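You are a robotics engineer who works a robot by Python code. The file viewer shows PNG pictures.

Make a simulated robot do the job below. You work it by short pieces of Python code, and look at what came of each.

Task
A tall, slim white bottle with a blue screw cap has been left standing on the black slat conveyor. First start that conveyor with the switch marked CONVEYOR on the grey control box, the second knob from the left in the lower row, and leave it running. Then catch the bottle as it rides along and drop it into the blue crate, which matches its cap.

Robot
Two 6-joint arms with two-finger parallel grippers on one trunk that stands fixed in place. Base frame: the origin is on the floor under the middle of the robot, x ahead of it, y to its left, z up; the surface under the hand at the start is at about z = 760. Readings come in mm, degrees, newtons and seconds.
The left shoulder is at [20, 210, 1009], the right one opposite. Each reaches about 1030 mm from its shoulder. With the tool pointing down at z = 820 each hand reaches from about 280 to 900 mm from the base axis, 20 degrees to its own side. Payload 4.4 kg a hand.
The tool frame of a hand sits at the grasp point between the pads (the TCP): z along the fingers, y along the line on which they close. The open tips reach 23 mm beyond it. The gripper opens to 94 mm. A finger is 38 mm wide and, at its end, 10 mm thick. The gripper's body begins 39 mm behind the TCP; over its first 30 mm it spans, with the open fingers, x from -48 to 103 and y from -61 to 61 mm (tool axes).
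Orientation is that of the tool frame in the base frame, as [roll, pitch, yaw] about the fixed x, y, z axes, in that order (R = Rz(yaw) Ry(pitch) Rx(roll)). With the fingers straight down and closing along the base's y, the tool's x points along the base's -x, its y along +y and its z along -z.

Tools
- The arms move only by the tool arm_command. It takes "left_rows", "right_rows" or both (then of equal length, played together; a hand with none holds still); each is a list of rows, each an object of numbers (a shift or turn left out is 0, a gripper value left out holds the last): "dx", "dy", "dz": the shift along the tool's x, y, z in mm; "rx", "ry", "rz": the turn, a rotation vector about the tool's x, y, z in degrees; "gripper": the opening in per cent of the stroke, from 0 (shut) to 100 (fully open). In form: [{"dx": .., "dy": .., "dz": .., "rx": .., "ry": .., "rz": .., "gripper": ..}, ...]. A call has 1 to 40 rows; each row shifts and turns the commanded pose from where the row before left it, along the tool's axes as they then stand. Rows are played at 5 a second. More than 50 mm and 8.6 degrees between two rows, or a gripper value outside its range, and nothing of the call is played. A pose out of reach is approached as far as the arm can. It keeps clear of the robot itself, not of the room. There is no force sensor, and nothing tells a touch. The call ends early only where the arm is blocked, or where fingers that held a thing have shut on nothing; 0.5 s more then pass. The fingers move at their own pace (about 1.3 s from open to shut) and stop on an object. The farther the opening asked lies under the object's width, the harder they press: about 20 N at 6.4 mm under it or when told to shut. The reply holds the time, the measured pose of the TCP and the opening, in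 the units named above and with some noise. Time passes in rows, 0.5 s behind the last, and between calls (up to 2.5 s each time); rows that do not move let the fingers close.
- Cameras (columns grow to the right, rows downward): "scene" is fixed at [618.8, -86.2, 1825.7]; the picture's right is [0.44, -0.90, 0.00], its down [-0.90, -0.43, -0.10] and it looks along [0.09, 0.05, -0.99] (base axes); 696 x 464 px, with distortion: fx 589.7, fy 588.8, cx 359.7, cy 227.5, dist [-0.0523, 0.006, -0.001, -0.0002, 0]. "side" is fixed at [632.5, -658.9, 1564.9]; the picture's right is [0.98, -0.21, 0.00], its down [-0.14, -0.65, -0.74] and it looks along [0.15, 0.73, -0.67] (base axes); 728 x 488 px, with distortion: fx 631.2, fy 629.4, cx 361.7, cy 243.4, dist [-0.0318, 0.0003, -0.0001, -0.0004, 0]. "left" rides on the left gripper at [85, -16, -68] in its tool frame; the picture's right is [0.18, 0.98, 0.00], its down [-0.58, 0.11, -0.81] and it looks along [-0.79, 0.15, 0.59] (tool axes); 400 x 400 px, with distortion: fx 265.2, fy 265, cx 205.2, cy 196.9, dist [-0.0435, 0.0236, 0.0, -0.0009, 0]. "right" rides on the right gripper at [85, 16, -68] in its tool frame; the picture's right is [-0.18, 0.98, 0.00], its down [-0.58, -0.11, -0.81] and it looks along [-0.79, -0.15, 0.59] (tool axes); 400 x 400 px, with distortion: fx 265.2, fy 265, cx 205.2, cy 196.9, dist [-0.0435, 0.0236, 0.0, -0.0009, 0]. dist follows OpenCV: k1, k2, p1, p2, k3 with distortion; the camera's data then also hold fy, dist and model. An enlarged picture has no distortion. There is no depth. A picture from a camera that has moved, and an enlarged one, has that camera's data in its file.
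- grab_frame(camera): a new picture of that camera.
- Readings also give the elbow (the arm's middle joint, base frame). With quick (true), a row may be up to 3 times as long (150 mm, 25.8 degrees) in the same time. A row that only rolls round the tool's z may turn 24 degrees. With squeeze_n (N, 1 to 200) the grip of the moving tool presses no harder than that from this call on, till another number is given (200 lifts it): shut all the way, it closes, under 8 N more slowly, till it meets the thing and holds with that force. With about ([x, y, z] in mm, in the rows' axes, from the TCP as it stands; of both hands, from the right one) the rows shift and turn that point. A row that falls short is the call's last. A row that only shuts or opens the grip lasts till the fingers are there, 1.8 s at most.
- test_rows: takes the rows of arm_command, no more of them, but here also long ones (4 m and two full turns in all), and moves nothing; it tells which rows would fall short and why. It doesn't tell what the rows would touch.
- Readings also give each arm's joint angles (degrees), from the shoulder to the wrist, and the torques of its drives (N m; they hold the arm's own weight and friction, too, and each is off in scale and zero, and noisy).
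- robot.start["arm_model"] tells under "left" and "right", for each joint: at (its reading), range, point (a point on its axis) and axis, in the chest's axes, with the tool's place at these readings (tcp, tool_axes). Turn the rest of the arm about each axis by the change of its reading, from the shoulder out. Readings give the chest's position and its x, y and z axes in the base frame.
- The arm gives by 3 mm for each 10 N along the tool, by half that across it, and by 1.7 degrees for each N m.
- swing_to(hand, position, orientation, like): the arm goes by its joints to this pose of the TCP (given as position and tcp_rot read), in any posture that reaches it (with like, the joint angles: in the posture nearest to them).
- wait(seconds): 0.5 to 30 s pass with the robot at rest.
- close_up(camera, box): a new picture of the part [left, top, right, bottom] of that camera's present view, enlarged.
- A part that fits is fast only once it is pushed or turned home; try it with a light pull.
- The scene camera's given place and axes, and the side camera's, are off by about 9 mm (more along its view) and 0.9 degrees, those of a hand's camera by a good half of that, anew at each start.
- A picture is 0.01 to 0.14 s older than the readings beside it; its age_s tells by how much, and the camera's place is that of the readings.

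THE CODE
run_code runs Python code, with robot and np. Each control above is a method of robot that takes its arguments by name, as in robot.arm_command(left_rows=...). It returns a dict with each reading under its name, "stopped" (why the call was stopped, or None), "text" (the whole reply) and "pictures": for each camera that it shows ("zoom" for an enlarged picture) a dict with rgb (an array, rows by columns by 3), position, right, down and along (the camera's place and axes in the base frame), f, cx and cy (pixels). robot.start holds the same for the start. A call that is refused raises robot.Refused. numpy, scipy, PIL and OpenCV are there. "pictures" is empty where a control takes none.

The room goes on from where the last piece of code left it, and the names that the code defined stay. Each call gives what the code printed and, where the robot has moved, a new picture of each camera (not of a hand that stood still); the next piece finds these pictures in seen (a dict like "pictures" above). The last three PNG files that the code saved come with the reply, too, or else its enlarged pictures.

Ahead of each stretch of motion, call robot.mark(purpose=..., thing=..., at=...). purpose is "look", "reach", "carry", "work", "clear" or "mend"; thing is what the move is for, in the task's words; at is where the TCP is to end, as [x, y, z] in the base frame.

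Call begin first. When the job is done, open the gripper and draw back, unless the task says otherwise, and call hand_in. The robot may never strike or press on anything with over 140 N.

Request:
begin()

```text
The code runs in /workdir/runs/start0.
t: 0.0
left_position: [543.9, 206.5, 1100.4]
left_tcp_rot: [-180.0, 0.0, -180.0]
left_gripper_width: 93.9
left_joint angles: [-17.3, 19.5, 0.0, 108.7, -22.2, 59.9, 29.9]
left_joint torques: [-7.68, -21.22, -1.44, -9.15, -1.06, 0.21, 0.13]
left_elbow: [207.1, 300.4, 1428.0]
right_position: [586.5, -233.3, 1130.8]
right_tcp_rot: [180.0, 0.0, -180.0]
right_gripper_width: 93.8
right_joint angles: [-14.7, 22.2, 0.0, 97.8, -21.2, 66.8, 24.2]
right_joint torques: [-5.77, -22.77, -0.67, -10.09, -1.15, -0.24, -0.08]
right_elbow: [228.5, -301.8, 1420.1]
chest position: [0.4, -0.2, 1009.1]
chest axes: [[1.0, 0.0, 0.0], [0.0, 1.0, 0.0], [0.0, 0.0, 1.0]]
at 0 s; pictures: scene, right, left, side
```

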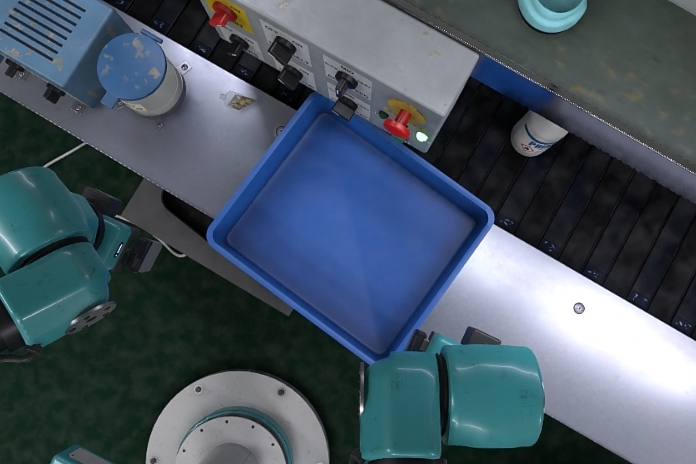

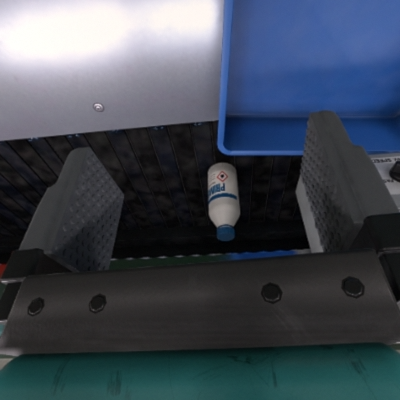

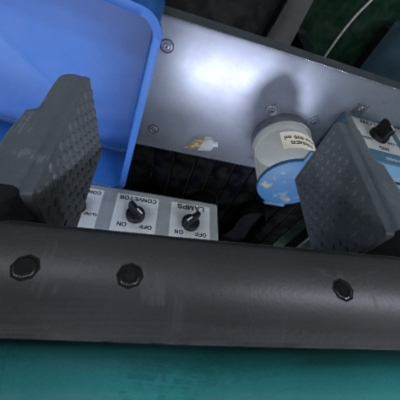

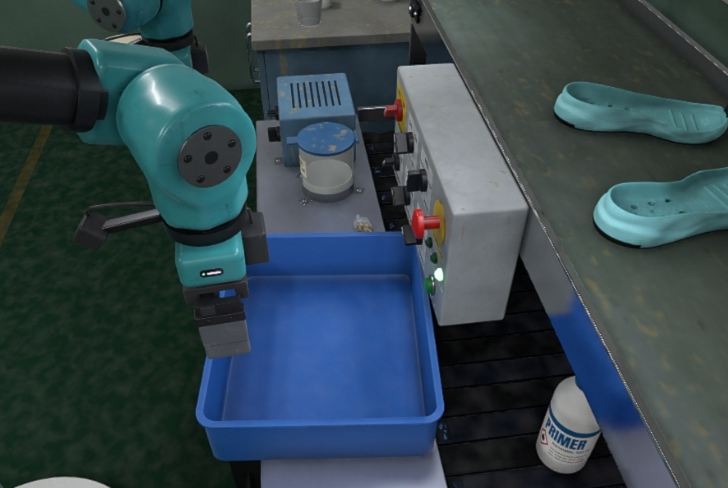

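```python
import pprint
s=robot.start
print(s.keys())
pprint.pprint(s['arm_model'])
for k,p in s['pictures'].items():
    print(k,{a:(b if a!='rgb' else b.shape) for a,b in p.items()})
r1=robot.close_up(camera='scene',box=[180,0,480,200])
r2=robot.close_up(camera='side',box=[340,60,560,340])
r3=robot.close_up(camera='left',box=[70,160,230,260])
print(r1['text'])
```

```text
dict_keys(['stopped', 'text', 't', 'left_position', 'left_tcp_rot', 'left_gripper_width', 'left_joint angles', 'left_joint torques', 'left_elbow', 'right_position', 'right_tcp_rot', 'right_gripper_width', 'right_joint angles', 'right_joint torques', 'right_elbow', 'chest position', 'chest axes', 'pictures', 'arm_model'])
{'left': {'at': [-17.28, 19.52, 0.0, 108.75, -22.24, 59.87, 29.91],
          'axis': [[0.0, 0.3429, 0.9394],
                   [0.297, 0.897, -0.3274],
                   [0.0, 0.0, 0.0],
                   [0.297, 0.897, -0.3274],
                   [-0.7497, 0.4314, 0.5018],
                   [0.4987, 0.8668, -0.0001],
                   [0.0, 0.0001, 1.0]],
          'point': [[20.0, 148.4, -167.7],
                    [20.0, 209.6, 0.0],
                    [64.8, 241.9, 129.0],
                    [206.1, 301.7, 421.0],
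                    [319.2, 254.5, 394.3],
                    [543.3, 207.1, 267.9],
                    [543.3, 207.0, 197.9]],
          'range': [[-129.0, 129.0],
                    [-84.0, 118.0],
                    [0.0, 0.0],
                    [2.0, 147.0],
                    [-164.0, 164.0],
                    [-115.0, 115.0],
                    [-172.0, 172.0]],
          'slides': [False, False, False, False, False, False, False],
          'tcp': [543.3, 207.0, 90.9],
          'tool_axes': [[-1.0, 0.0, 0.0],
                        [0.0, 1.0, -0.0001],
                        [0.0, -0.0001, -1.0]]},
 'right': {'at': [-14.66, 22.18, 0.0, 97.82, -21.16, 66.76, 24.24],
           'axis': [[0.0, 0.3429, -0.9394],
                    [-0.2531, 0.9088, 0.3317],
                    [0.0, 0.0, 0.0],
                    [-0.2531, 0.9088, 0.3317],
                    [0.8378, 0.3773, -0.3946],
                    [-0.4106, 0.9118, 0.0],
                    [0.0, 0.0, -1.0]],
           'point': [[20.0, -148.4, -167.7],
                     [20.0, -209.6, 0.0],
                     [71.2, -241.6, 126.6],
                     [227.5, -301.8, 410.8],
                     [346.7, -264.4, 399.2],
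                     [586.7, -233.7, 299.8],
                     [586.7, -233.7, 229.8]],
           'range': [[-129.0, 129.0],
                     [-84.0, 118.0],
                     [0.0, 0.0],
                     [2.0, 147.0],
                     [-164.0, 164.0],
                     [-115.0, 115.0],
                     [-172.0, 172.0]],
           'slides': [False, False, False, False, False, False, False],
           'tcp': [586.7, -233.7, 122.8],
           'tool_axes': [[-1.0, 0.0, 0.0], [0.0, 1.0, 0.0], [0.0, 0.0, -1.0]]}}
scene {'position': array([ 618.8,  -86.2, 1825.7]), 'right': array([ 0.436 , -0.8999,  0.    ]), 'down': array([-0.8951, -0.4337, -0.1038]), 'along': array([ 0.0935,  0.0453, -0.9946]), 'f': 589.7, 'cx': 359.7, 'cy': 227.5, 'fy': 588.8, 'dist': array([-0.0523,  0.006 , -0.001 , -0.0002,  0.    ]), 'model': 'radial', 'age_s': 0.058, 'rgb': (464, 696, 3)}
right {'position': array([ 500.2, -218.3, 1201.1]), 'right': array([1.848e-01, 9.828e-01, 1.000e-04]), 'down': array([ 0.5822, -0.1096,  0.8056]), 'along': array([ 0.7917, -0.1488, -0.5924]), 'f': 265.2, 'cx': 205.2, 'cy': 196.9, 'fy': 265.0, 'dist': array([-0.0435,  0.0236,  0.    , -0.0009,  0.    ]), 'model': 'radial', 'age_s': 0.02, 'rgb': (400, 400, 3)}
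left {'position': array([ 458.4,  190.2, 1167.8]), 'right': array([-1.837e-01,  9.830e-01, -6.000e-04]), 'down': array([0.5829, 0.1095, 0.8052]), 'along': array([ 0.7915,  0.1476, -0.593 ]), 'f': 265.2, 'cx': 205.2, 'cy': 196.9, 'fy': 265.0, 'dist': array([-0.0435,  0.0236,  0.    , -0.0009,  0.    ]), 'model': 'radial', 'age_s': 0.018, 'rgb': (400, 400, 3)}
side {'position': array([ 632.5, -658.9, 1564.9]), 'right': array([ 0.9783, -0.2074,  0.    ]), 'down': array([-0.1389, -0.6549, -0.7429]), 'along': array([ 0.1541,  0.7267, -0.6694]), 'f': 631.2, 'cx': 361.7, 'cy': 243.4, 'fy': 629.4, 'dist': array([-0.0318,  0.0003, -0.0001, -0.0004,  0.    ]), 'model': 'radial', 'age_s': 0.065, 'rgb': (488, 728, 3)}
2.27 times; it has an f, cx and cy of its own
at 0 s; pictures: 002_zoom.png, 003_zoom.png, 004_zoom.png
```

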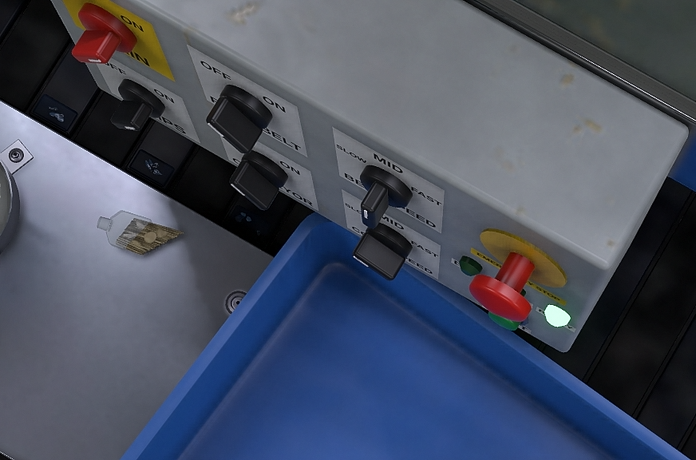

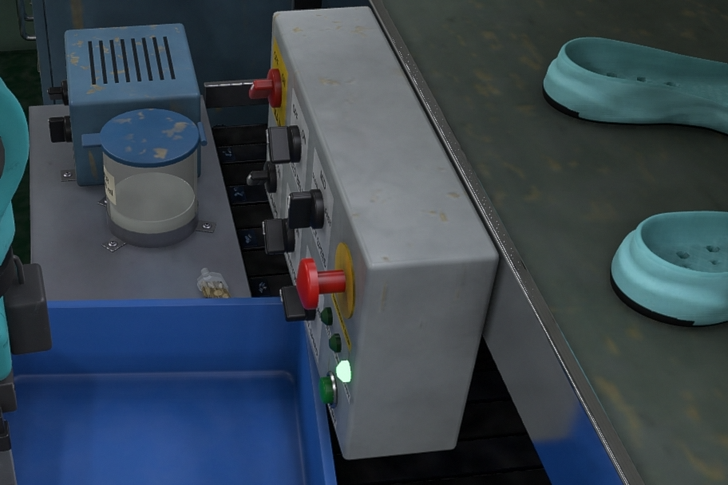

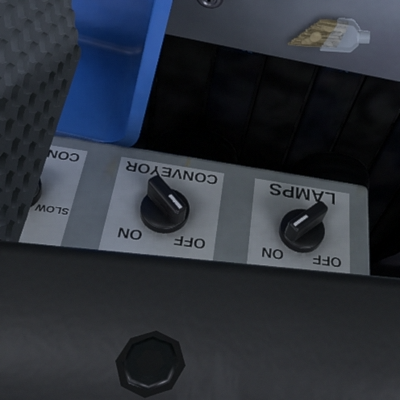

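```python
import cv2
from PIL import Image
from scipy.spatial.transform import Rotation as Rot
def ray(p,u,v):
    f=p['f'];fy=p.get('fy',f)
    K=np.array([[f,0,p['cx']],[0,fy,p['cy']],[0,0,1.]])
    d=p.get('dist',None)
    if d is None: d=np.zeros(5)
    x,y=cv2.undistortPoints(np.array([[[u,v]]],float),K,np.array(d,float))[0,0]
    r=x*np.array(p['right'])+y*np.array(p['down'])+np.array(p['along'])
    return np.array(p['position'],float),r/np.linalg.norm(r)
def proj(p,X):
    X=np.atleast_2d(np.array(X,float))-p['position']
    c=np.stack([X@p['right'],X@p['down'],X@p['along']],1)
    f=p['f'];fy=p.get('fy',f)
    K=np.array([[f,0,p['cx']],[0,fy,p['cy']],[0,0,1.]])
    d=p.get('dist',None)
    if d is None: d=np.zeros(5)
    return cv2.projectPoints(c,np.zeros(3),np.zeros(3),K,np.array(d,float))[0][:,0]
def tri(*rays):
    A=np.zeros((3,3));b=np.zeros(3)
    for o,d in rays:
        M=np.eye(3)-np.outer(d,d);A+=M;b+=M@o
    X=np.linalg.solve(A,b)
    return X.round(1),[round(float(np.linalg.norm(np.cross(X-o,d))),1) for o,d in rays]
def onpl(r,ax,val):
    o,d=r;return (o+d*(val-o[ax])/d[ax]).round(1)
P=s['pictures']
Z1=r1['pictures']['zoom'];Z2=r2['pictures']['zoom'];Z3=r3['pictures']['zoom']
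print({a:(b if a!='rgb' else b.shape) for a,b in Z1.items()})
a=robot.close_up(camera='scene',box=[240,30,360,110])['pictures']['zoom']
b=robot.close_up(camera='side',box=[350,150,475,234])['pictures']['zoom']
c=robot.close_up(camera='left',box=[102,180,169,247])['pictures']['zoom']
```

```text
{'position': array([ 618.8,  -86.2, 1825.7]), 'right': array([ 0.436 , -0.8999,  0.    ]), 'down': array([-0.8951, -0.4337, -0.1038]), 'along': array([ 0.0935,  0.0453, -0.9946]), 'f': 1336.4, 'cx': 416.3, 'cy': 522.0, 'age_s': 0.058, 'rgb': (460, 696, 3)}
at 0 s; pictures: 005_zoom.png, 006_zoom.png, 007_zoom.png
```

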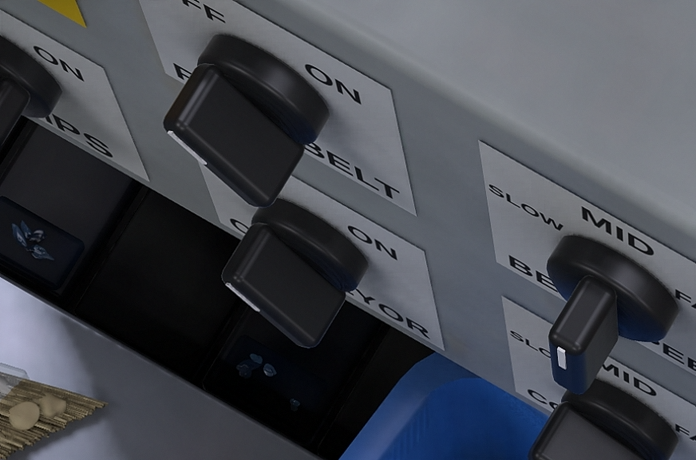

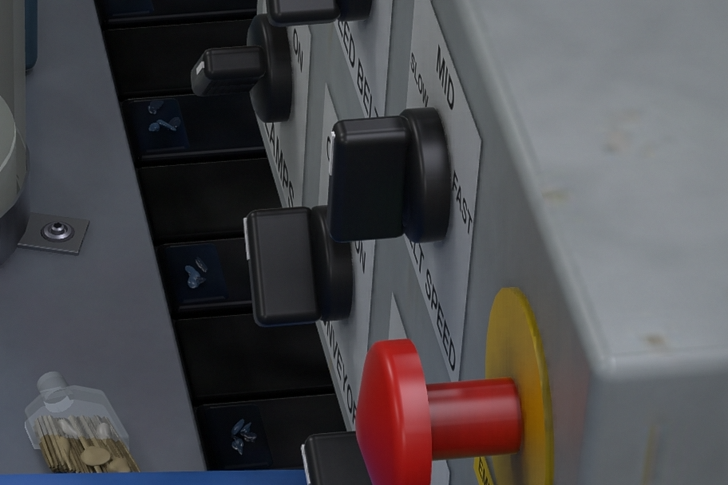

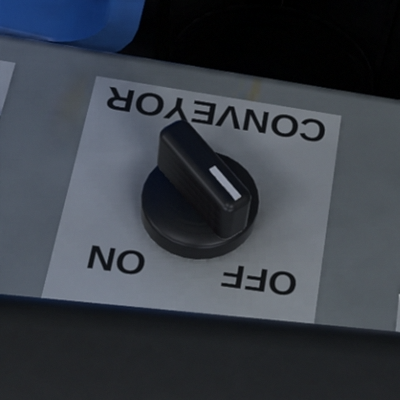

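```python
print('mark outer',tri(ray(a,227,284),ray(b,245,218),ray(c,237,197)))
print('mark inner',tri(ray(a,258,310),ray(b,248,259),ray(c,212,168)))
print(' a-b',tri(ray(a,227,284),ray(b,245,218)),' a-c',tri(ray(a,227,284),ray(c,237,197)),' b-c',tri(ray(b,245,218),ray(c,237,197)))
print('label top right', tri(ray(a,424,249),ray(c,42,298)))
print('label bottom right', tri(ray(a,443,349),ray(c,96,76)))
print('blade lower end', tri(ray(a,311,347),ray(b,259,324),ray(c,172,124)))
# box corners
print('box top front right',tri(ray(Z1,612,268),ray(Z2,366,264)))
print('box top back right',tri(ray(Z1,688,128),ray(Z2,497,255)))
print('box bot front right',tri(ray(Z1,566,352),ray(Z2,346,459)))
# crate corners
S=P['scene'];D=P['side'];R_=P['right'];L_=P['left']
print('crate far right',tri(ray(S,493,214),ray(D,440,418),ray(R_,221,153)))
print('crate near left',onpl(ray(S,207,238),2,880))
print('bottle cap',ray(R_,226,234))
d=robot.close_up(camera='scene',box=[460,60,610,160])['pictures']['zoom']
e=robot.close_up(camera='side',box=[480,320,728,488])['pictures']['zoom']
f=robot.close_up(camera='right',box=[165,150,285,270])['pictures']['zoom']
```

```text
mark outer (array([857.3, 162.7, 924.6]), [10.7, 1.3, 10.9])
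mark inner (array([856.4, 154.2, 916.1]), [10.5, 1.3, 10.7])
 a-b (array([862.7, 176.7, 913.9]), [0.2, 0.2])  a-c (array([855.7, 162.7, 925.7]), [10.7, 10.7])  b-c (array([854.8, 155.2, 925.6]), [4.7, 4.7])
label top right (array([880. , 111.7, 951. ]), [11.2, 11.2])
label bottom right (array([878.5, 111.9, 872.7]), [11.3, 11.3])
blade lower end (array([856.7, 140.2, 902.3]), [9.9, 1.4, 10.5])
box top front right (array([ 869.7,  -89.1, 1071.5]), [2.3, 2.3])
box top back right (array([ 968.3,  -93.7, 1066.8]), [1.5, 1.5])
box bot front right (array([872.4, -86.5, 853. ]), [0.3, 0.3])
crate far right (array([ 825.2, -241.6,  862.6]), [10.9, 2.6, 10.4])
crate near left [584.8 171.3 880. ]
bottle cap (array([ 500.2, -218.3, 1201.1]), array([ 0.8766388 , -0.08586577, -0.47342527]))
at 0 s; pictures: 008_zoom.png, 009_zoom.png, 010_zoom.png
```

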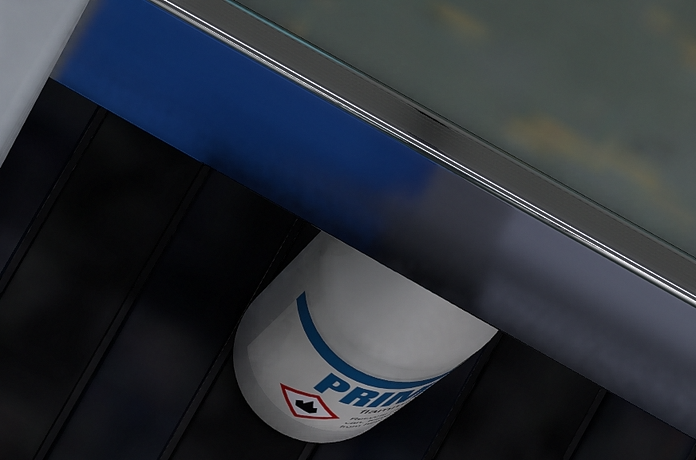

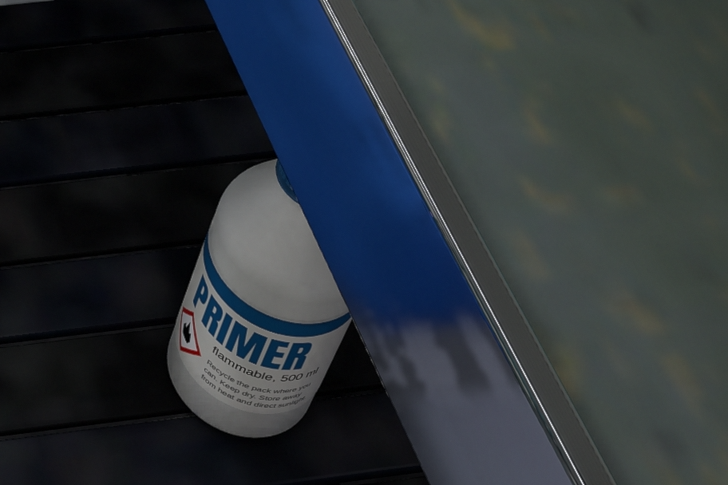

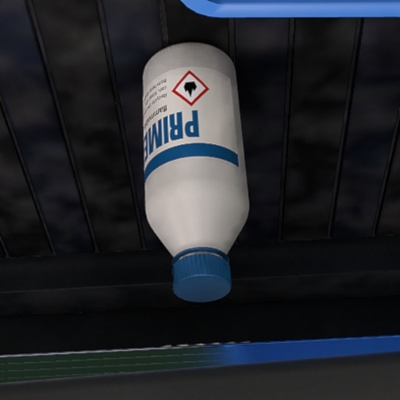

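```python
g1=robot.close_up(camera='scene',box=[60,20,300,180])['pictures']['zoom']
g2=robot.close_up(camera='side',box=[250,140,400,240])['pictures']['zoom']
g3=robot.close_up(camera='left',box=[135,20,375,260])['pictures']['zoom']
```

```text
at 0 s; pictures: 011_zoom.png, 012_zoom.png, 013_zoom.png
```

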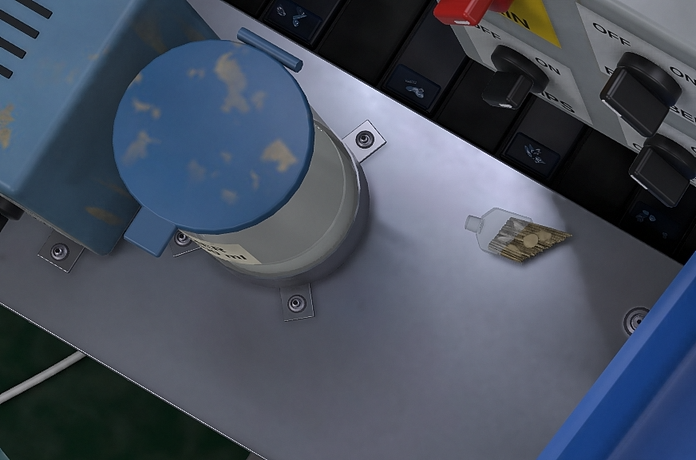

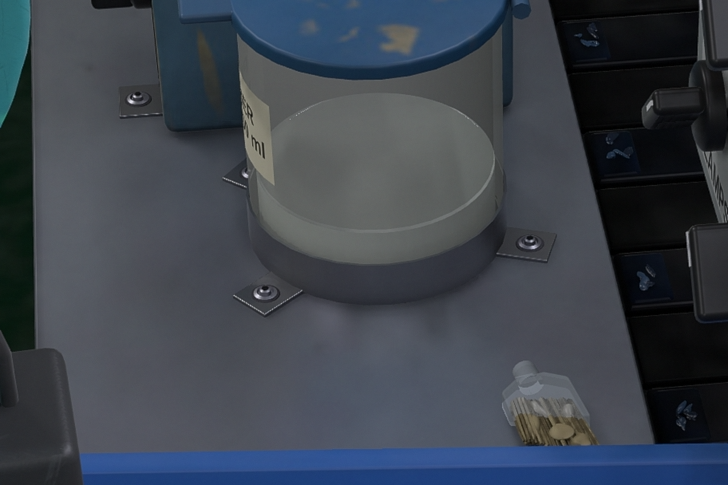

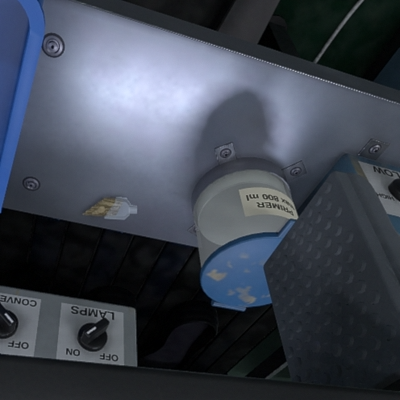

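```python
h1=robot.close_up(camera='scene',box=[456,180,696,340])['pictures']['zoom']
h2=robot.close_up(camera='side',box=[150,260,300,360])['pictures']['zoom']
h3=robot.close_up(camera='right',box=[20,30,260,270])['pictures']['zoom']
```

```text
at 0 s; pictures: 014_zoom.png, 015_zoom.png, 016_zoom.png
```

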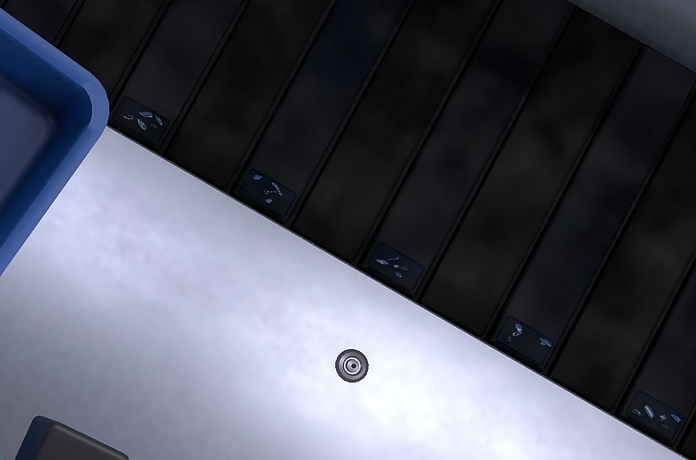

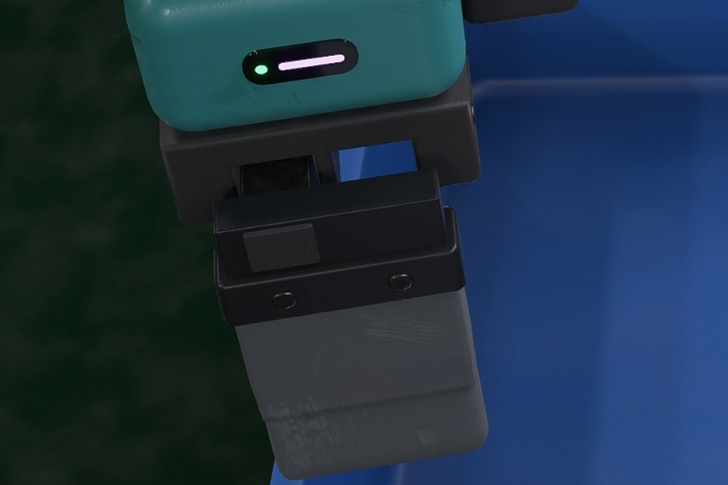

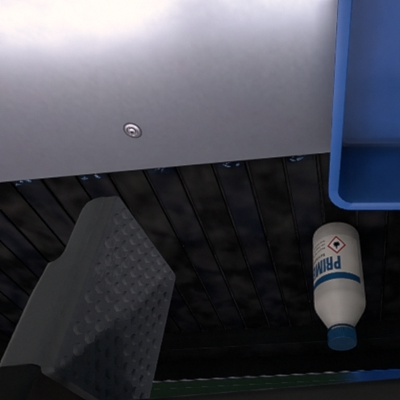

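```python
from scipy.optimize import least_squares
def tool_R(rot): return Rot.from_euler('xyz',rot,degrees=True).as_matrix()
def corr(p,x):
    # x: rotation vec (deg) and shift (mm) in the camera's own axes
    A=np.stack([p['right'],p['down'],p['along']],1)
    A2=A@Rot.from_rotvec(x[:3],degrees=True).as_matrix()
    q=dict(p);q['right'],q['down'],q['along']=A2.T
    q['position']=np.array(p['position'])+A@x[3:6]
    return q
OBS={
'mo':[('scene',a,227,284),('side',b,245,218),('left',c,237,197)],
'mi':[('scene',a,258,310),('side',b,248,259),('left',c,212,168)],
'ltr':[('scene',a,424,249),('left',c,42,298)],
'lbr':[('scene',a,443,349),('left',c,96,76)],
'sc1':[('scene',g1,296,303),('side',g2,266,290),('left',g3,226,153)],
'sc2':[('scene',g1,365,139),('side',g2,529,240)],
'sc3':[('scene',g1,59,251),('side',g2,138,96),('left',g3,377,148)],
'sc4':[('scene',g1,183,237),('side',g2,247,171),('left',g3,296,171)],
'sc5':[('scene',g1,637,321),('left',g3,31,184)],
'stk':[('scene',g1,572,235),('left',g3,81,214)],
'stk2':[('scene',g1,467,221),('side',g2,522,362),('left',g3,137,209.5)],
'scr':[('scene',h1,352,365),('right',h3,132.5,130)],
'dl':[('scene',d,280,384),('side',e,183,307),('right',f,189,105)],
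'dr':[('scene',d,338,418),('side',e,200,355),('right',f,171,91)],
'btf':[('scene',Z1,612,268),('side',Z2,366,264)],
'fing':[('side',h2,386,462)],
}
i1=robot.close_up(camera='scene',box=[505,130,555,163])['pictures']['zoom']
i2=robot.close_up(camera='side',box=[520,415,580,455])['pictures']['zoom']
i3=robot.close_up(camera='right',box=[200,155,245,200])['pictures']['zoom']
print(proj(h2,[586.5,-290.3,1107.8]))
```

```text
[[373.00475838 480.41917649]]
at 0 s; pictures: 017_zoom.png, 018_zoom.png, 019_zoom.png
```

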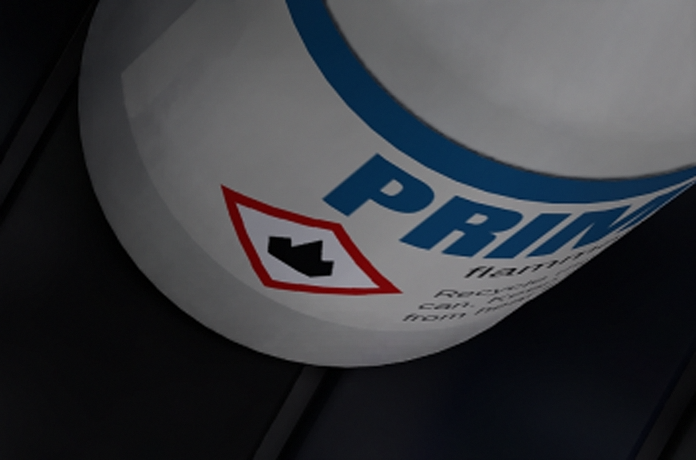

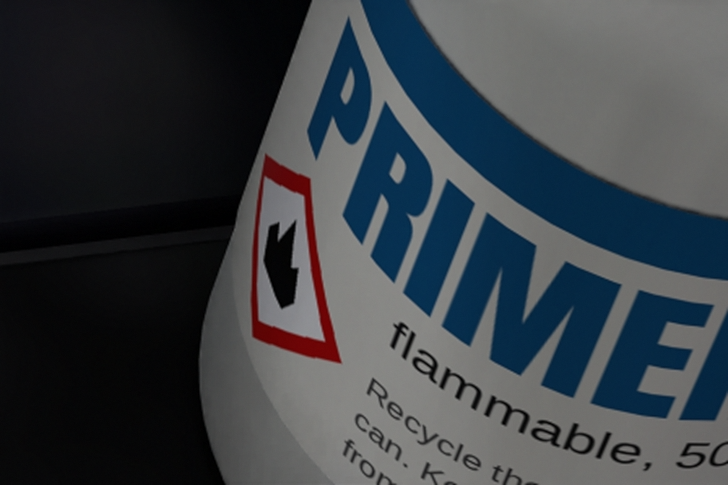

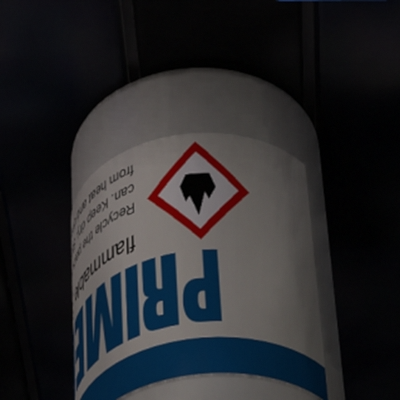

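```python
OBS['dl']=[('scene',i1,221,184),('side',i2,266,152),('right',i3,249,192)]
OBS['dr']=[('scene',i1,403,293),('side',i2,342,363),('right',i3,148,197)]
OBS['dt']=[('scene',i1,339,223),('side',i2,310,178),('right',i3,200,239)]
OBS['db']=[('scene',i1,264,286),('side',i2,252,337),('right',i3,195,141)]
CAMS=['scene','side','left','right']
KNOWN={'fing':([586.5,-290.3,1107.8],[1.5,1.5,1.5])}
PLANE=['sc5','stk','stk2','scr']
def BA(verbose=True):
    names=list(OBS)
    X0=[]
    for n in names:
        if n in KNOWN: X0.append(KNOWN[n][0])
        else: X0.append(tri(*[ray(p,u,v) for _,p,u,v in OBS[n]])[0])
    x0=np.concatenate([np.zeros(24),np.ravel(X0),[760.]])
    def res(x,det=False):
        r=[];D={}
        for i,cn in enumerate(CAMS):
            k=1 if i<2 else .55
            r+=list(x[6*i:6*i+3]/(.55*k))+list(x[6*i+3:6*i+6]/(np.array([5,5,8])*k))
        for j,n in enumerate(names):
            X=x[24+3*j:27+3*j]
            for cn,p,u,v in OBS[n]:
                i=CAMS.index(cn)
                q=corr(p,x[6*i:6*i+6])
                e_=(proj(q,X)[0]-[u,v])/p['f']*np.linalg.norm(X-q['position'])
                r+=list(e_/(0.6 if i<2 else 1.0)); D.setdefault(n,[]).append(e_.round(1).tolist())
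            if n in KNOWN: r+=list((X-KNOWN[n][0])/KNOWN[n][1])
            if n in PLANE: r.append((X[2]-x[-1])/1.)
        r.append((x[-1]-760)/8)
        return (D if det else np.array(r))
    sol=least_squares(res,x0)
    x=sol.x
    C={cn:x[6*i:6*i+6] for i,cn in enumerate(CAMS)}
    PT={n:x[24+3*j:27+3*j] for j,n in enumerate(names)}
    cov=np.linalg.inv(sol.jac.T@sol.jac);sd=np.sqrt(np.diag(cov))
    if verbose:
        D=res(x,True)
        for cn in CAMS: print(cn,C[cn].round(2))
        for j,n in enumerate(names): print(n,PT[n].round(1),sd[24+3*j:27+3*j].round(1),D[n])
        print('plane',x[-1],'cost',sol.cost)
    return C,PT
C,PT=BA()
def cr(cn,p,u,v): return ray(corr(p,C[cn]),u,v)
def cp(cn,p,X): return proj(corr(p,C[cn]),X)
```

```text
scene [-0.35  0.33  0.29  5.88  4.7   3.39]
side [-0.33 -0.11  0.37  1.22 -1.15 -8.04]
left [-0.35  0.11 -0.44  0.22  1.23  7.23]
right [ 0.37  0.06 -0.03  0.36 -2.62 -4.38]
mo [856.4 156.5 923.9] [3.1 2.9 2.8] [[0.5, -0.6], [-0.7, -0.0], [0.2, -0.4]]
mi [855.6 147.9 915.4] [3.  2.8 2.8] [[0.3, -0.5], [-0.5, -0.1], [-0.2, -0.6]]
ltr [880.5 106.  949.5] [3.1 2.7 3. ] [[0.0, 0.0], [0.1, 0.1]]
lbr [879.3 105.6 871.8] [3.2 2.8 3.4] [[-0.0, -0.0], [-0.1, -0.1]]
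sc1 [727.3 361.6 761.6] [3.3 4.1 4.2] [[0.3, -0.5], [-0.6, 0.0], [-0.0, -0.2]]
sc2 [844.9 371.8 761.1] [3.8 4.3 4.5] [[-0.0, 0.1], [0.1, -0.0]]
sc3 [690.7 518.4 760.8] [3.6 5.5 5. ] [[-0.2, -0.2], [-0.2, 0.1], [-0.5, 0.0]]
sc4 [733.2 448.2 762.3] [3.6 4.8 4.5] [[-0.1, 0.9], [1.2, -0.7], [0.6, -0.9]]
sc5 [811.5 154.6 763.9] [3.2 3.  3.7] [[-0.2, 0.4], [-0.3, 1.4]]
stk [845.  218.2 764.7] [3.5 3.3 3.7] [[0.1, 0.1], [0.3, 0.3]]
stk2 [823.5 284.7 765.7] [3.5 3.6 3.7] [[-0.4, -0.2], [0.0, 0.8], [0.0, 0.5]]
scr [ 752.  -471.8  764.8] [2.9 3.3 3.8] [[-0.0, -0.1], [-0.3, -0.1]]
dl [ 975.3 -250.9  784.8] [3.7 2.5 3.9] [[0.0, 0.0], [0.0, 0.0], [0.1, 0.0]]
dr [ 972.3 -278.2  784.9] [3.7 2.6 3.9] [[-0.0, -0.1], [-0.1, 0.0], [-0.2, 0.1]]
btf [ 863.7 -103.3 1078.6] [2.5 2.3 2.4] [[-0.4, 0.6], [0.7, -0.2]]
fing [ 586.5 -290.  1108.1] [1.3 1.4 1.4] [[0.0, 0.1]]
dt [ 971.2 -264.2  802.2] [3.7 2.5 3.8] [[0.2, 0.0], [-0.0, -0.0], [0.3, -0.2]]
db [ 971.  -264.3  767.7] [3.8 2.6 4. ] [[0.0, 0.1], [0.1, -0.1], [0.1, -0.1]]
plane 764.7779035086411 cost 21.75538130903142
at 0 s; pictures: none, as the robot has not moved
```

```python
print('box top front right',tri(cr('scene',Z1,612,268),cr('side',Z2,366,264)))
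print('box top back right',tri(cr('scene',Z1,688,128),cr('side',Z2,497,255)))
print('box bot front right',tri(cr('scene',Z1,566,352),cr('side',Z2,346,459)))
print('box top front left', onpl(cr('side',Z2,273,13),2,1078), onpl(cr('side',Z2,368,7),2,1078))
print('crate far right',tri(cr('scene',S,493,214),cr('side',D,440,418),cr('right',R_,221,153)))
# table edge
for uv in [(110,127),(400,297),(690,460)]: print('table edge',onpl(cr('scene',h1,*uv),2,763))
for uv in [(222,0),(450,133),(680,265)]: print('table edge',onpl(cr('scene',g1,*uv),2,763))
for uv in [(0,304),(262,457)]: print('table near edge',onpl(cr('scene',g1,*uv),2,763))
def plane(cn,p,uv1,uv2):
    o,d1=cr(cn,p,*uv1);_,d2=cr(cn,p,*uv2);n=np.cross(d1,d2);n/=np.linalg.norm(n);return n,n@o
def line_at(pls,y):
    A=np.array([[n[0],n[2]] for n,_ in pls]);bb=np.array([k-n[1]*y for n,k in pls])
    return np.linalg.lstsq(A,bb,rcond=None)[0].round(1)
pl=[plane('scene',d,(52,78),(696,449)),plane('side',e,(206,0),(428,484)),plane('right',f,(0,386),(400,351))]
for y in(-100,-250,-400): print('beam lower edge',y,line_at(pl,y),line_at(pl[:2],y),line_at(pl[::2],y))
pl2=[plane('scene',d,(150,0),(696,303)),plane('side',e,(320,0),(580,484))]
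for y in(-100,-250,-400): print('beam upper edge',y,line_at(pl2,y))
for x in(995,1000,1005,1010): print('cap top',onpl(cr('right',f,202,288),0,x))
j1=robot.close_up(camera='scene',box=[150,80,570,380])['pictures']['zoom']
j2=robot.close_up(camera='side',box=[150,210,520,480])['pictures']['zoom']
j3=robot.close_up(camera='right',box=[0,100,400,300])['pictures']['zoom']
```

```text
box top front right (array([ 863.8, -103.3, 1078.5]), [0.7, 0.7])
box top back right (array([ 961. , -108.5, 1073.4]), [0.2, 0.2])
box bot front right (array([ 865.2, -102.3,  863.3]), [0.7, 0.7])
box top front left [ 895.2  283.5 1078. ] [ 989.2  275.  1078. ]
crate far right (array([ 820.6, -248.2,  860.8]), [2.4, 1.0, 2.0])
table edge [ 824.2 -271.8  763. ]
table edge [ 804.8 -483.1  763. ]
table edge [ 789.7 -688.9  763. ]
table edge [888.6 500.5 763. ]
table edge [872.7 322.4 763. ]
table edge [858.1 146.  763. ]
table near edge [642.7 534.7 763. ]
table near edge [626.6 333.8 763. ]
beam lower edge -100 [ 961.8 1000. ] [ 956.6 1011.4] [ 961.3 1000.2]
beam lower edge -250 [ 944.  1009.7] [ 934.8 1029.9] [ 943.1 1010. ]
beam lower edge -400 [ 926.2 1019.3] [ 913.  1048.4] [ 925.  1019.8]
beam upper edge -100 [ 967.5 1069.1]
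beam upper edge -250 [ 951.7 1077.6]
beam upper edge -400 [ 935.9 1086. ]
cap top [ 995.  -265.8  933.9]
cap top [1000.  -266.3  931.2]
cap top [1005.  -266.8  928.6]
cap top [1010.  -267.3  925.9]
at 0 s; pictures: 020_zoom.png, 021_zoom.png, 022_zoom.png
```

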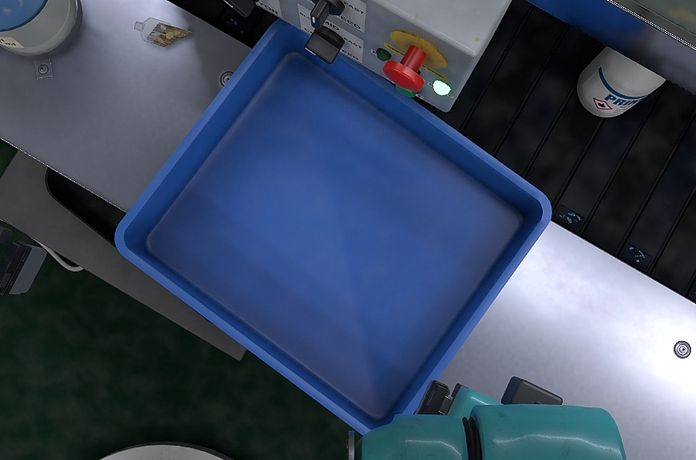

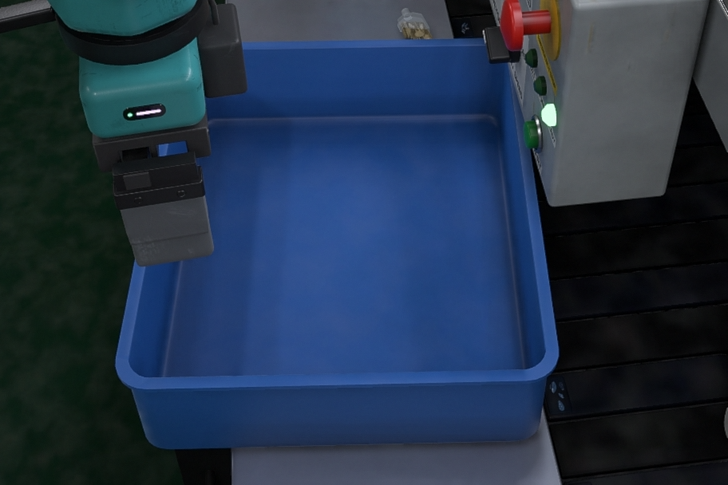

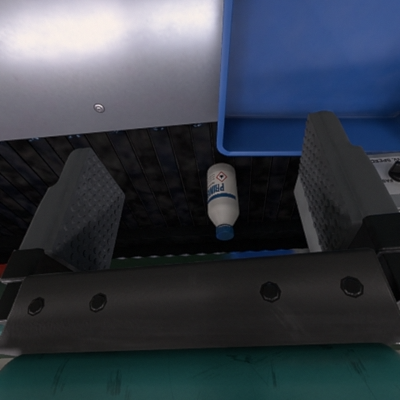

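```python
tR=np.array(s['right_position']);RR=tool_R(s['right_tcp_rot'])
def totool(X,t=tR,R=RR): return ((np.array(X)-t)@R).round(1)
for uv in [(27,276),(377,252)]: print('rail front',totool(onpl(cr('right',j3,*uv),2,tR[2]+39)))
for uv in [(72,150),(90,147),(310,112),(335,111)]: print('tips',totool(onpl(cr('right',j3,*uv),2,tR[2]-23)),totool(onpl(ray(j3,*uv),2,tR[2]-23)))
for uv in [(180,222),(480,180)]: print('rail front side',totool(onpl(cr('side',h2,*uv),2,tR[2]+39)))
for n,uv in dict(nl=(114,238),fl=(282,17),fr=(551,208),near1=(180,300),near2=(340,418),left1=(150,185),left2=(260,40),far1=(470,135),far2=(530,182),right1=(535,245),right2=(440,365)).items(): print('crate',n,onpl(cr('scene',j1,*uv),2,861))
for n,uv in dict(l1=(250,42),l2=(480,39),r1=(150,387),r2=(520,379),n1=(118,350),f1=(556,340)).items(): print('crate side',n,onpl(cr('side',j2,*uv),2,861))
print('left rim',[ (z,onpl(cr('side',j2,365,40.5),2,z)[1], onpl(cr('scene',j1,205,112.5),2,z)) for z in (855,861,867)])
k1=robot.close_up(camera='side',box=[0,0,420,370])['pictures']['zoom']
k2=robot.close_up(camera='scene',box=[0,150,240,380])['pictures']['zoom']
k3=robot.close_up(camera='scene',box=[320,300,570,464])['pictures']['zoom']
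```

```text
rail front [ 15.6 -60.3 -39. ]
rail front [ 14.3  52.1 -39. ]
tips [ 16.8 -63.2  23. ] [ 11.3 -64.8  23. ]
tips [ 17.  -53.6  23. ] [ 11.5 -55.1  23. ]
tips [18.  47.6 23. ] [12.5 46.1 23. ]
tips [16.5 57.8 23. ] [11.  56.3 23. ]
rail front side [ 26.5 -45.3 -39. ]
rail front side [-26.3 -46.6 -39. ]
crate nl [584.3 163.9 861. ]
crate fl [883.  107.8 861. ]
crate fr [ 817.5 -248.3  861. ]
crate near1 [555.3  69.9 861. ]
crate near2 [ 516.9 -138.5  861. ]
crate left1 [652.5 154.9 861. ]
crate left2 [849.  118.3 861. ]
crate far1 [ 852.5 -135.3  861. ]
crate far2 [ 833.6 -216.   861. ]
crate right1 [ 773.3 -249.2  861. ]
crate right2 [ 612.8 -210.6  861. ]
crate side l1 [646.3 156.4 861. ]
crate side l2 [862.1 112.9 861. ]
crate side r1 [ 537.3 -199.7  861. ]
crate side r2 [ 796.4 -249.9  861. ]
crate side n1 [ 515.6 -163.8  861. ]
crate side f1 [ 831.4 -224.3  861. ]
left rim [(855, np.float64(141.4), array([750.8, 138.2, 855. ])), (861, np.float64(134.6), array([749.9, 136.7, 861. ])), (867, np.float64(127.9), array([749.1, 135.3, 867. ]))]
at 0 s; pictures: 023_zoom.png, 024_zoom.png, 025_zoom.png
```

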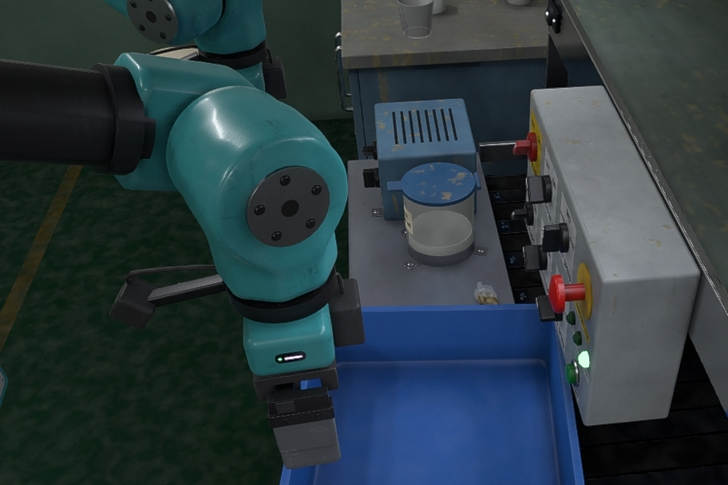

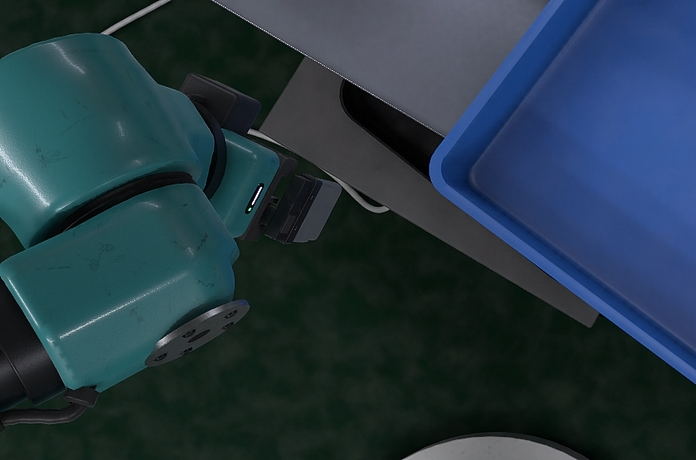

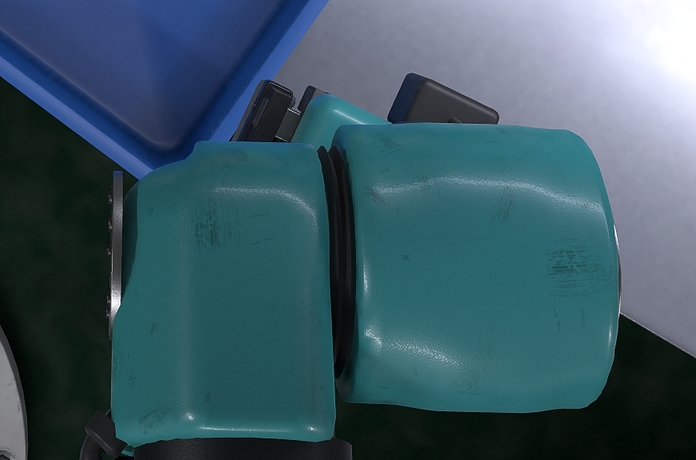

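```python
m1=robot.close_up(camera='side',box=[300,10,510,150])['pictures']['zoom']
def save(p,name,gamma=1,sc=1):
    im=p['rgb'] if isinstance(p,dict) else p
    im=(255*(im/255.)**gamma).astype(np.uint8)
    if sc!=1: im=cv2.resize(im,None,fx=sc,fy=sc,interpolation=cv2.INTER_CUBIC)
    Image.fromarray(im).save(name)
save(m1,'m1.png',0.6,1.4)
fr=robot.close_up(camera='right',box=[0,0,400,400])['pictures']['zoom']
fl=robot.close_up(camera='left',box=[0,0,400,400])['pictures']['zoom']
save(fr,'fr.png',0.6,2.5);save(fl,'fl.png',0.6,2.5)
print({a_:(b_ if a_!='rgb' else b_.shape) for a_,b_ in fr.items()})
```

```text
{'position': array([ 500.2, -218.3, 1201.1]), 'right': array([1.848e-01, 9.828e-01, 1.000e-04]), 'down': array([ 0.5822, -0.1096,  0.8056]), 'along': array([ 0.7917, -0.1488, -0.5924]), 'f': 259.7, 'cx': 204.5, 'cy': 196.8, 'age_s': 0.02, 'rgb': (400, 400, 3)}
at 0 s; pictures: m1.png, fr.png, fl.png
```

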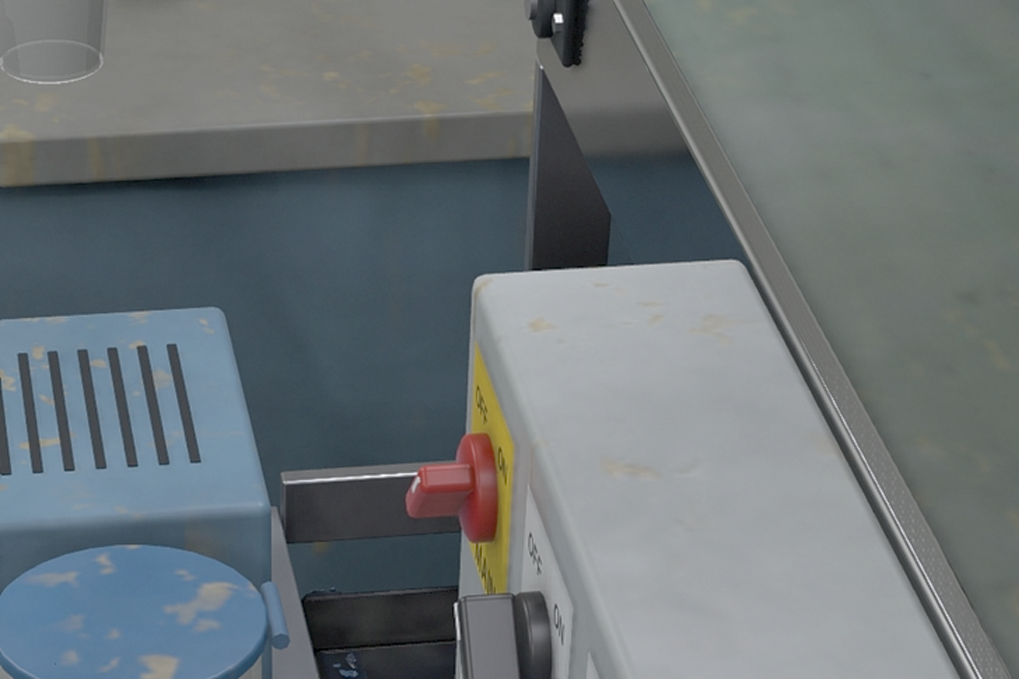

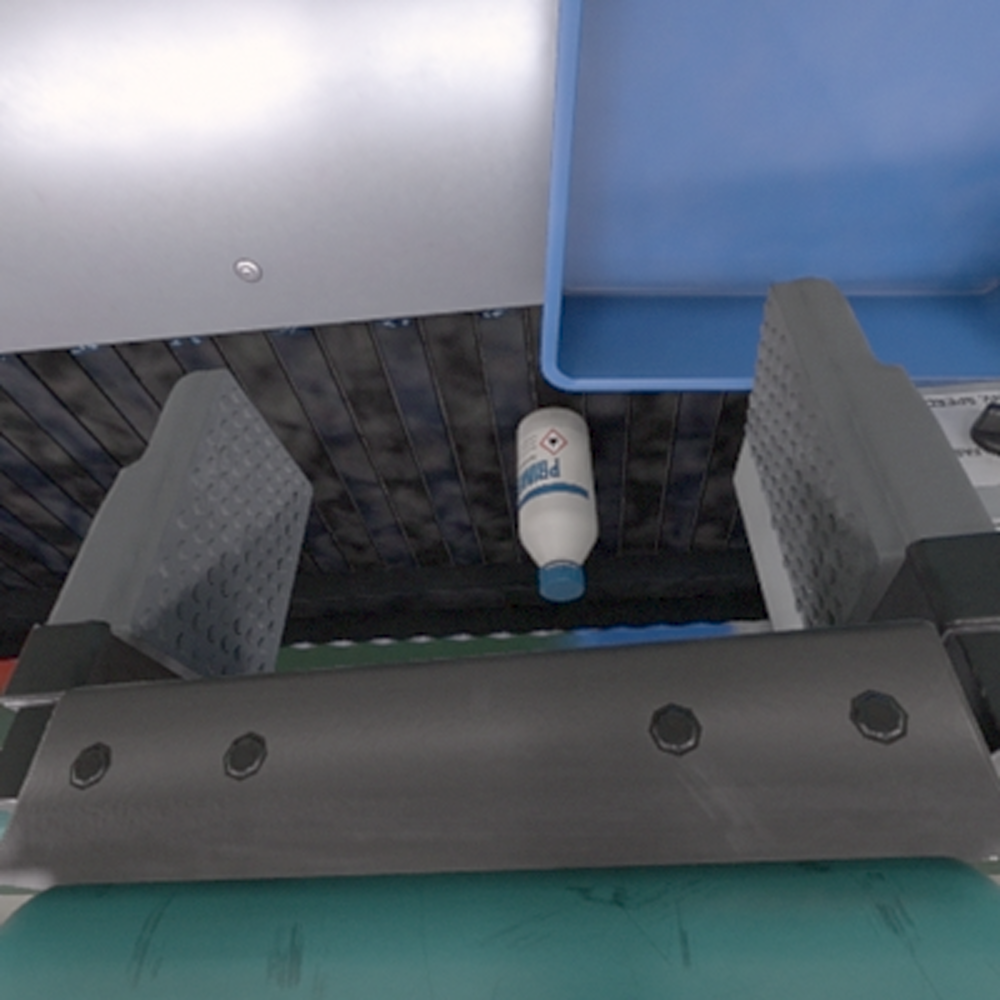

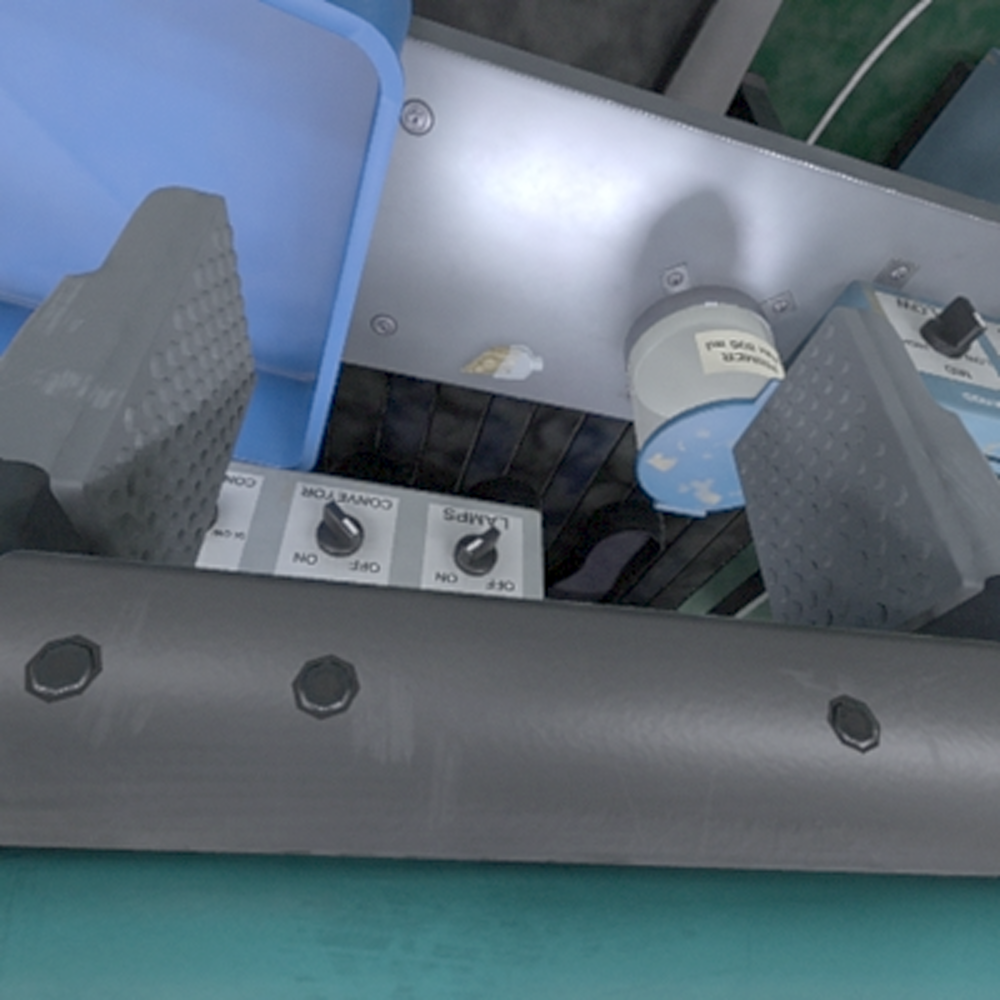

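```python
def toolcam(p,hand,st):
    R=tool_R(st[hand+'_tcp_rot'])
    q=dict(p)
    for k in('right','down','along'): q[k]=R.T@p[k]
    q['position']=np.array([85.,16 if hand=='right' else -16,-68])
    return q
frT=toolcam(fr,'right',s);flT=toolcam(fl,'left',s)
def px(u,v,sc=2.5): return ((u+.5)/sc-.5,(v+.5)/sc-.5)
for n,X,cn,p,uv in [('rf1',[18,-47,22],'right',frT,(227,370)),('rf2',[-18,-47,22],'right',frT,(313,487)),('rf3',[18,47,22],'right',frT,(771,287)),('rf4',[-18,47,22],'right',frT,(734,478))]:
    OBS[n]=[(cn,p,*px(*uv))];KNOWN[n]=(X,[1.2,.5,1.2])
for n,uv in zip(['rf1','rf2','rf3','rf4'],[(224,197),(257,378),(838,306),(734,450)]): OBS[n].append(('left',flT,*px(*uv)))
OBS['rs1']=[('right',frT,*px(90,765)),('left',flT,*px(63,667))]
OBS['rs2']=[('right',frT,*px(245,755)),('left',flT,*px(326,686))]
OBS['rs3']=[('right',frT,*px(675,729)),('left',flT,*px(854,723))]
C,PT=BA()
```

```text
scene [-0.38  0.35  0.44  5.7   3.12  8.11]
side [-0.24  0.01  0.52 -0.29  0.18 -6.01]
left [-0.29  0.15 -0.28 -2.56  3.16 11.  ]
right [ 0.22 -0.06 -0.32  2.63 -5.42 -2.5 ]
mo [856.9 155.2 924.7] [2.2 1.7 1.9] [[0.6, -0.6], [-0.8, -0.0], [0.3, -0.4]]
mi [856.  146.6 916.3] [2.2 1.7 1.9] [[0.4, -0.5], [-0.6, -0.1], [-0.1, -0.6]]
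ltr [880.8 104.9 950. ] [2.4 1.6 2.1] [[0.1, 0.1], [0.2, 0.1]]
lbr [879.5 104.6 872.9] [2.4 1.7 2.5] [[-0.1, -0.1], [-0.2, -0.1]]
sc1 [728.9 358.8 764.5] [2.4 2.6 3.3] [[0.3, -0.5], [-0.5, -0.0], [0.1, -0.4]]
sc2 [845.8 368.8 763.9] [2.9 2.9 3.6] [[0.0, -0.0], [-0.0, 0.0]]
sc3 [692.9 514.1 764.5] [2.6 4.  4.1] [[-0.2, -0.1], [-0.2, 0.1], [-0.4, 0.2]]
sc4 [734.9 444.5 765.6] [2.6 3.3 3.7] [[-0.0, 1.0], [1.3, -0.7], [0.7, -0.8]]
sc5 [812.2 153.3 766.2] [2.4 1.8 2.8] [[-0.3, 0.3], [-0.5, 1.2]]
stk [845.5 216.4 767. ] [2.6 2.  2.9] [[0.1, 0.1], [0.2, 0.2]]
stk2 [824.4 282.4 768. ] [2.5 2.2 2.8] [[-0.4, -0.2], [0.0, 0.8], [0.0, 0.4]]
scr [ 751.3 -469.1  767. ] [2.3 2.7 2.9] [[0.1, 0.0], [0.2, -0.0]]
dl [ 974.8 -250.4  783.9] [2.8 1.9 2.9] [[-0.1, -0.0], [-0.0, 0.1], [-0.0, 0.2]]
dr [ 971.8 -277.6  783.9] [2.9 2.  2.9] [[-0.1, -0.1], [-0.0, 0.0], [-0.4, 0.1]]
btf [ 863.9 -103.1 1077.6] [1.9 1.7 1.8] [[-0.4, 0.6], [0.7, -0.2]]
fing [ 586.5 -289.8 1108.2] [1.3 1.4 1.4] [[0.0, 0.1]]
dt [ 970.8 -263.6  801.2] [2.8 1.9 2.8] [[0.1, -0.0], [-0.0, -0.0], [0.0, -0.1]]
db [ 970.5 -263.8  766.9] [2.9 2.  3. ] [[-0.0, 0.1], [0.1, -0.0], [0.0, -0.1]]
rf1 [ 18.5 -47.   22.6] [0.9 0.5 1. ] [[-0.1, 0.7], [0.1, -0.2]]
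rf2 [-17.5 -46.9  22.9] [1.  0.5 0.9] [[-0.4, 0.4], [0.0, 0.3]]
rf3 [18.8 47.3 22.3] [0.9 0.5 1. ] [[-0.9, 1.4], [0.2, -0.8]]
rf4 [-19.4  46.6  19.7] [1.  0.5 0.9] [[1.6, -4.3], [-0.9, 2.3]]
rs1 [ 24.9 -39.2 -47.1] [3.5 2.3 1.4] [[0.0, 0.1], [-0.0, -0.1]]
rs2 [ 24.3 -21.3 -46.8] [3.  1.3 1.3] [[0.0, 0.2], [-0.0, -0.3]]
rs3 [ 23.6  23.3 -46.5] [2.3 1.2 1.2] [[0.1, 0.6], [-0.0, -0.6]]
plane 767.0012814307614 cost 45.82072191979944
at 0 s; pictures: none, as the robot has not moved
```

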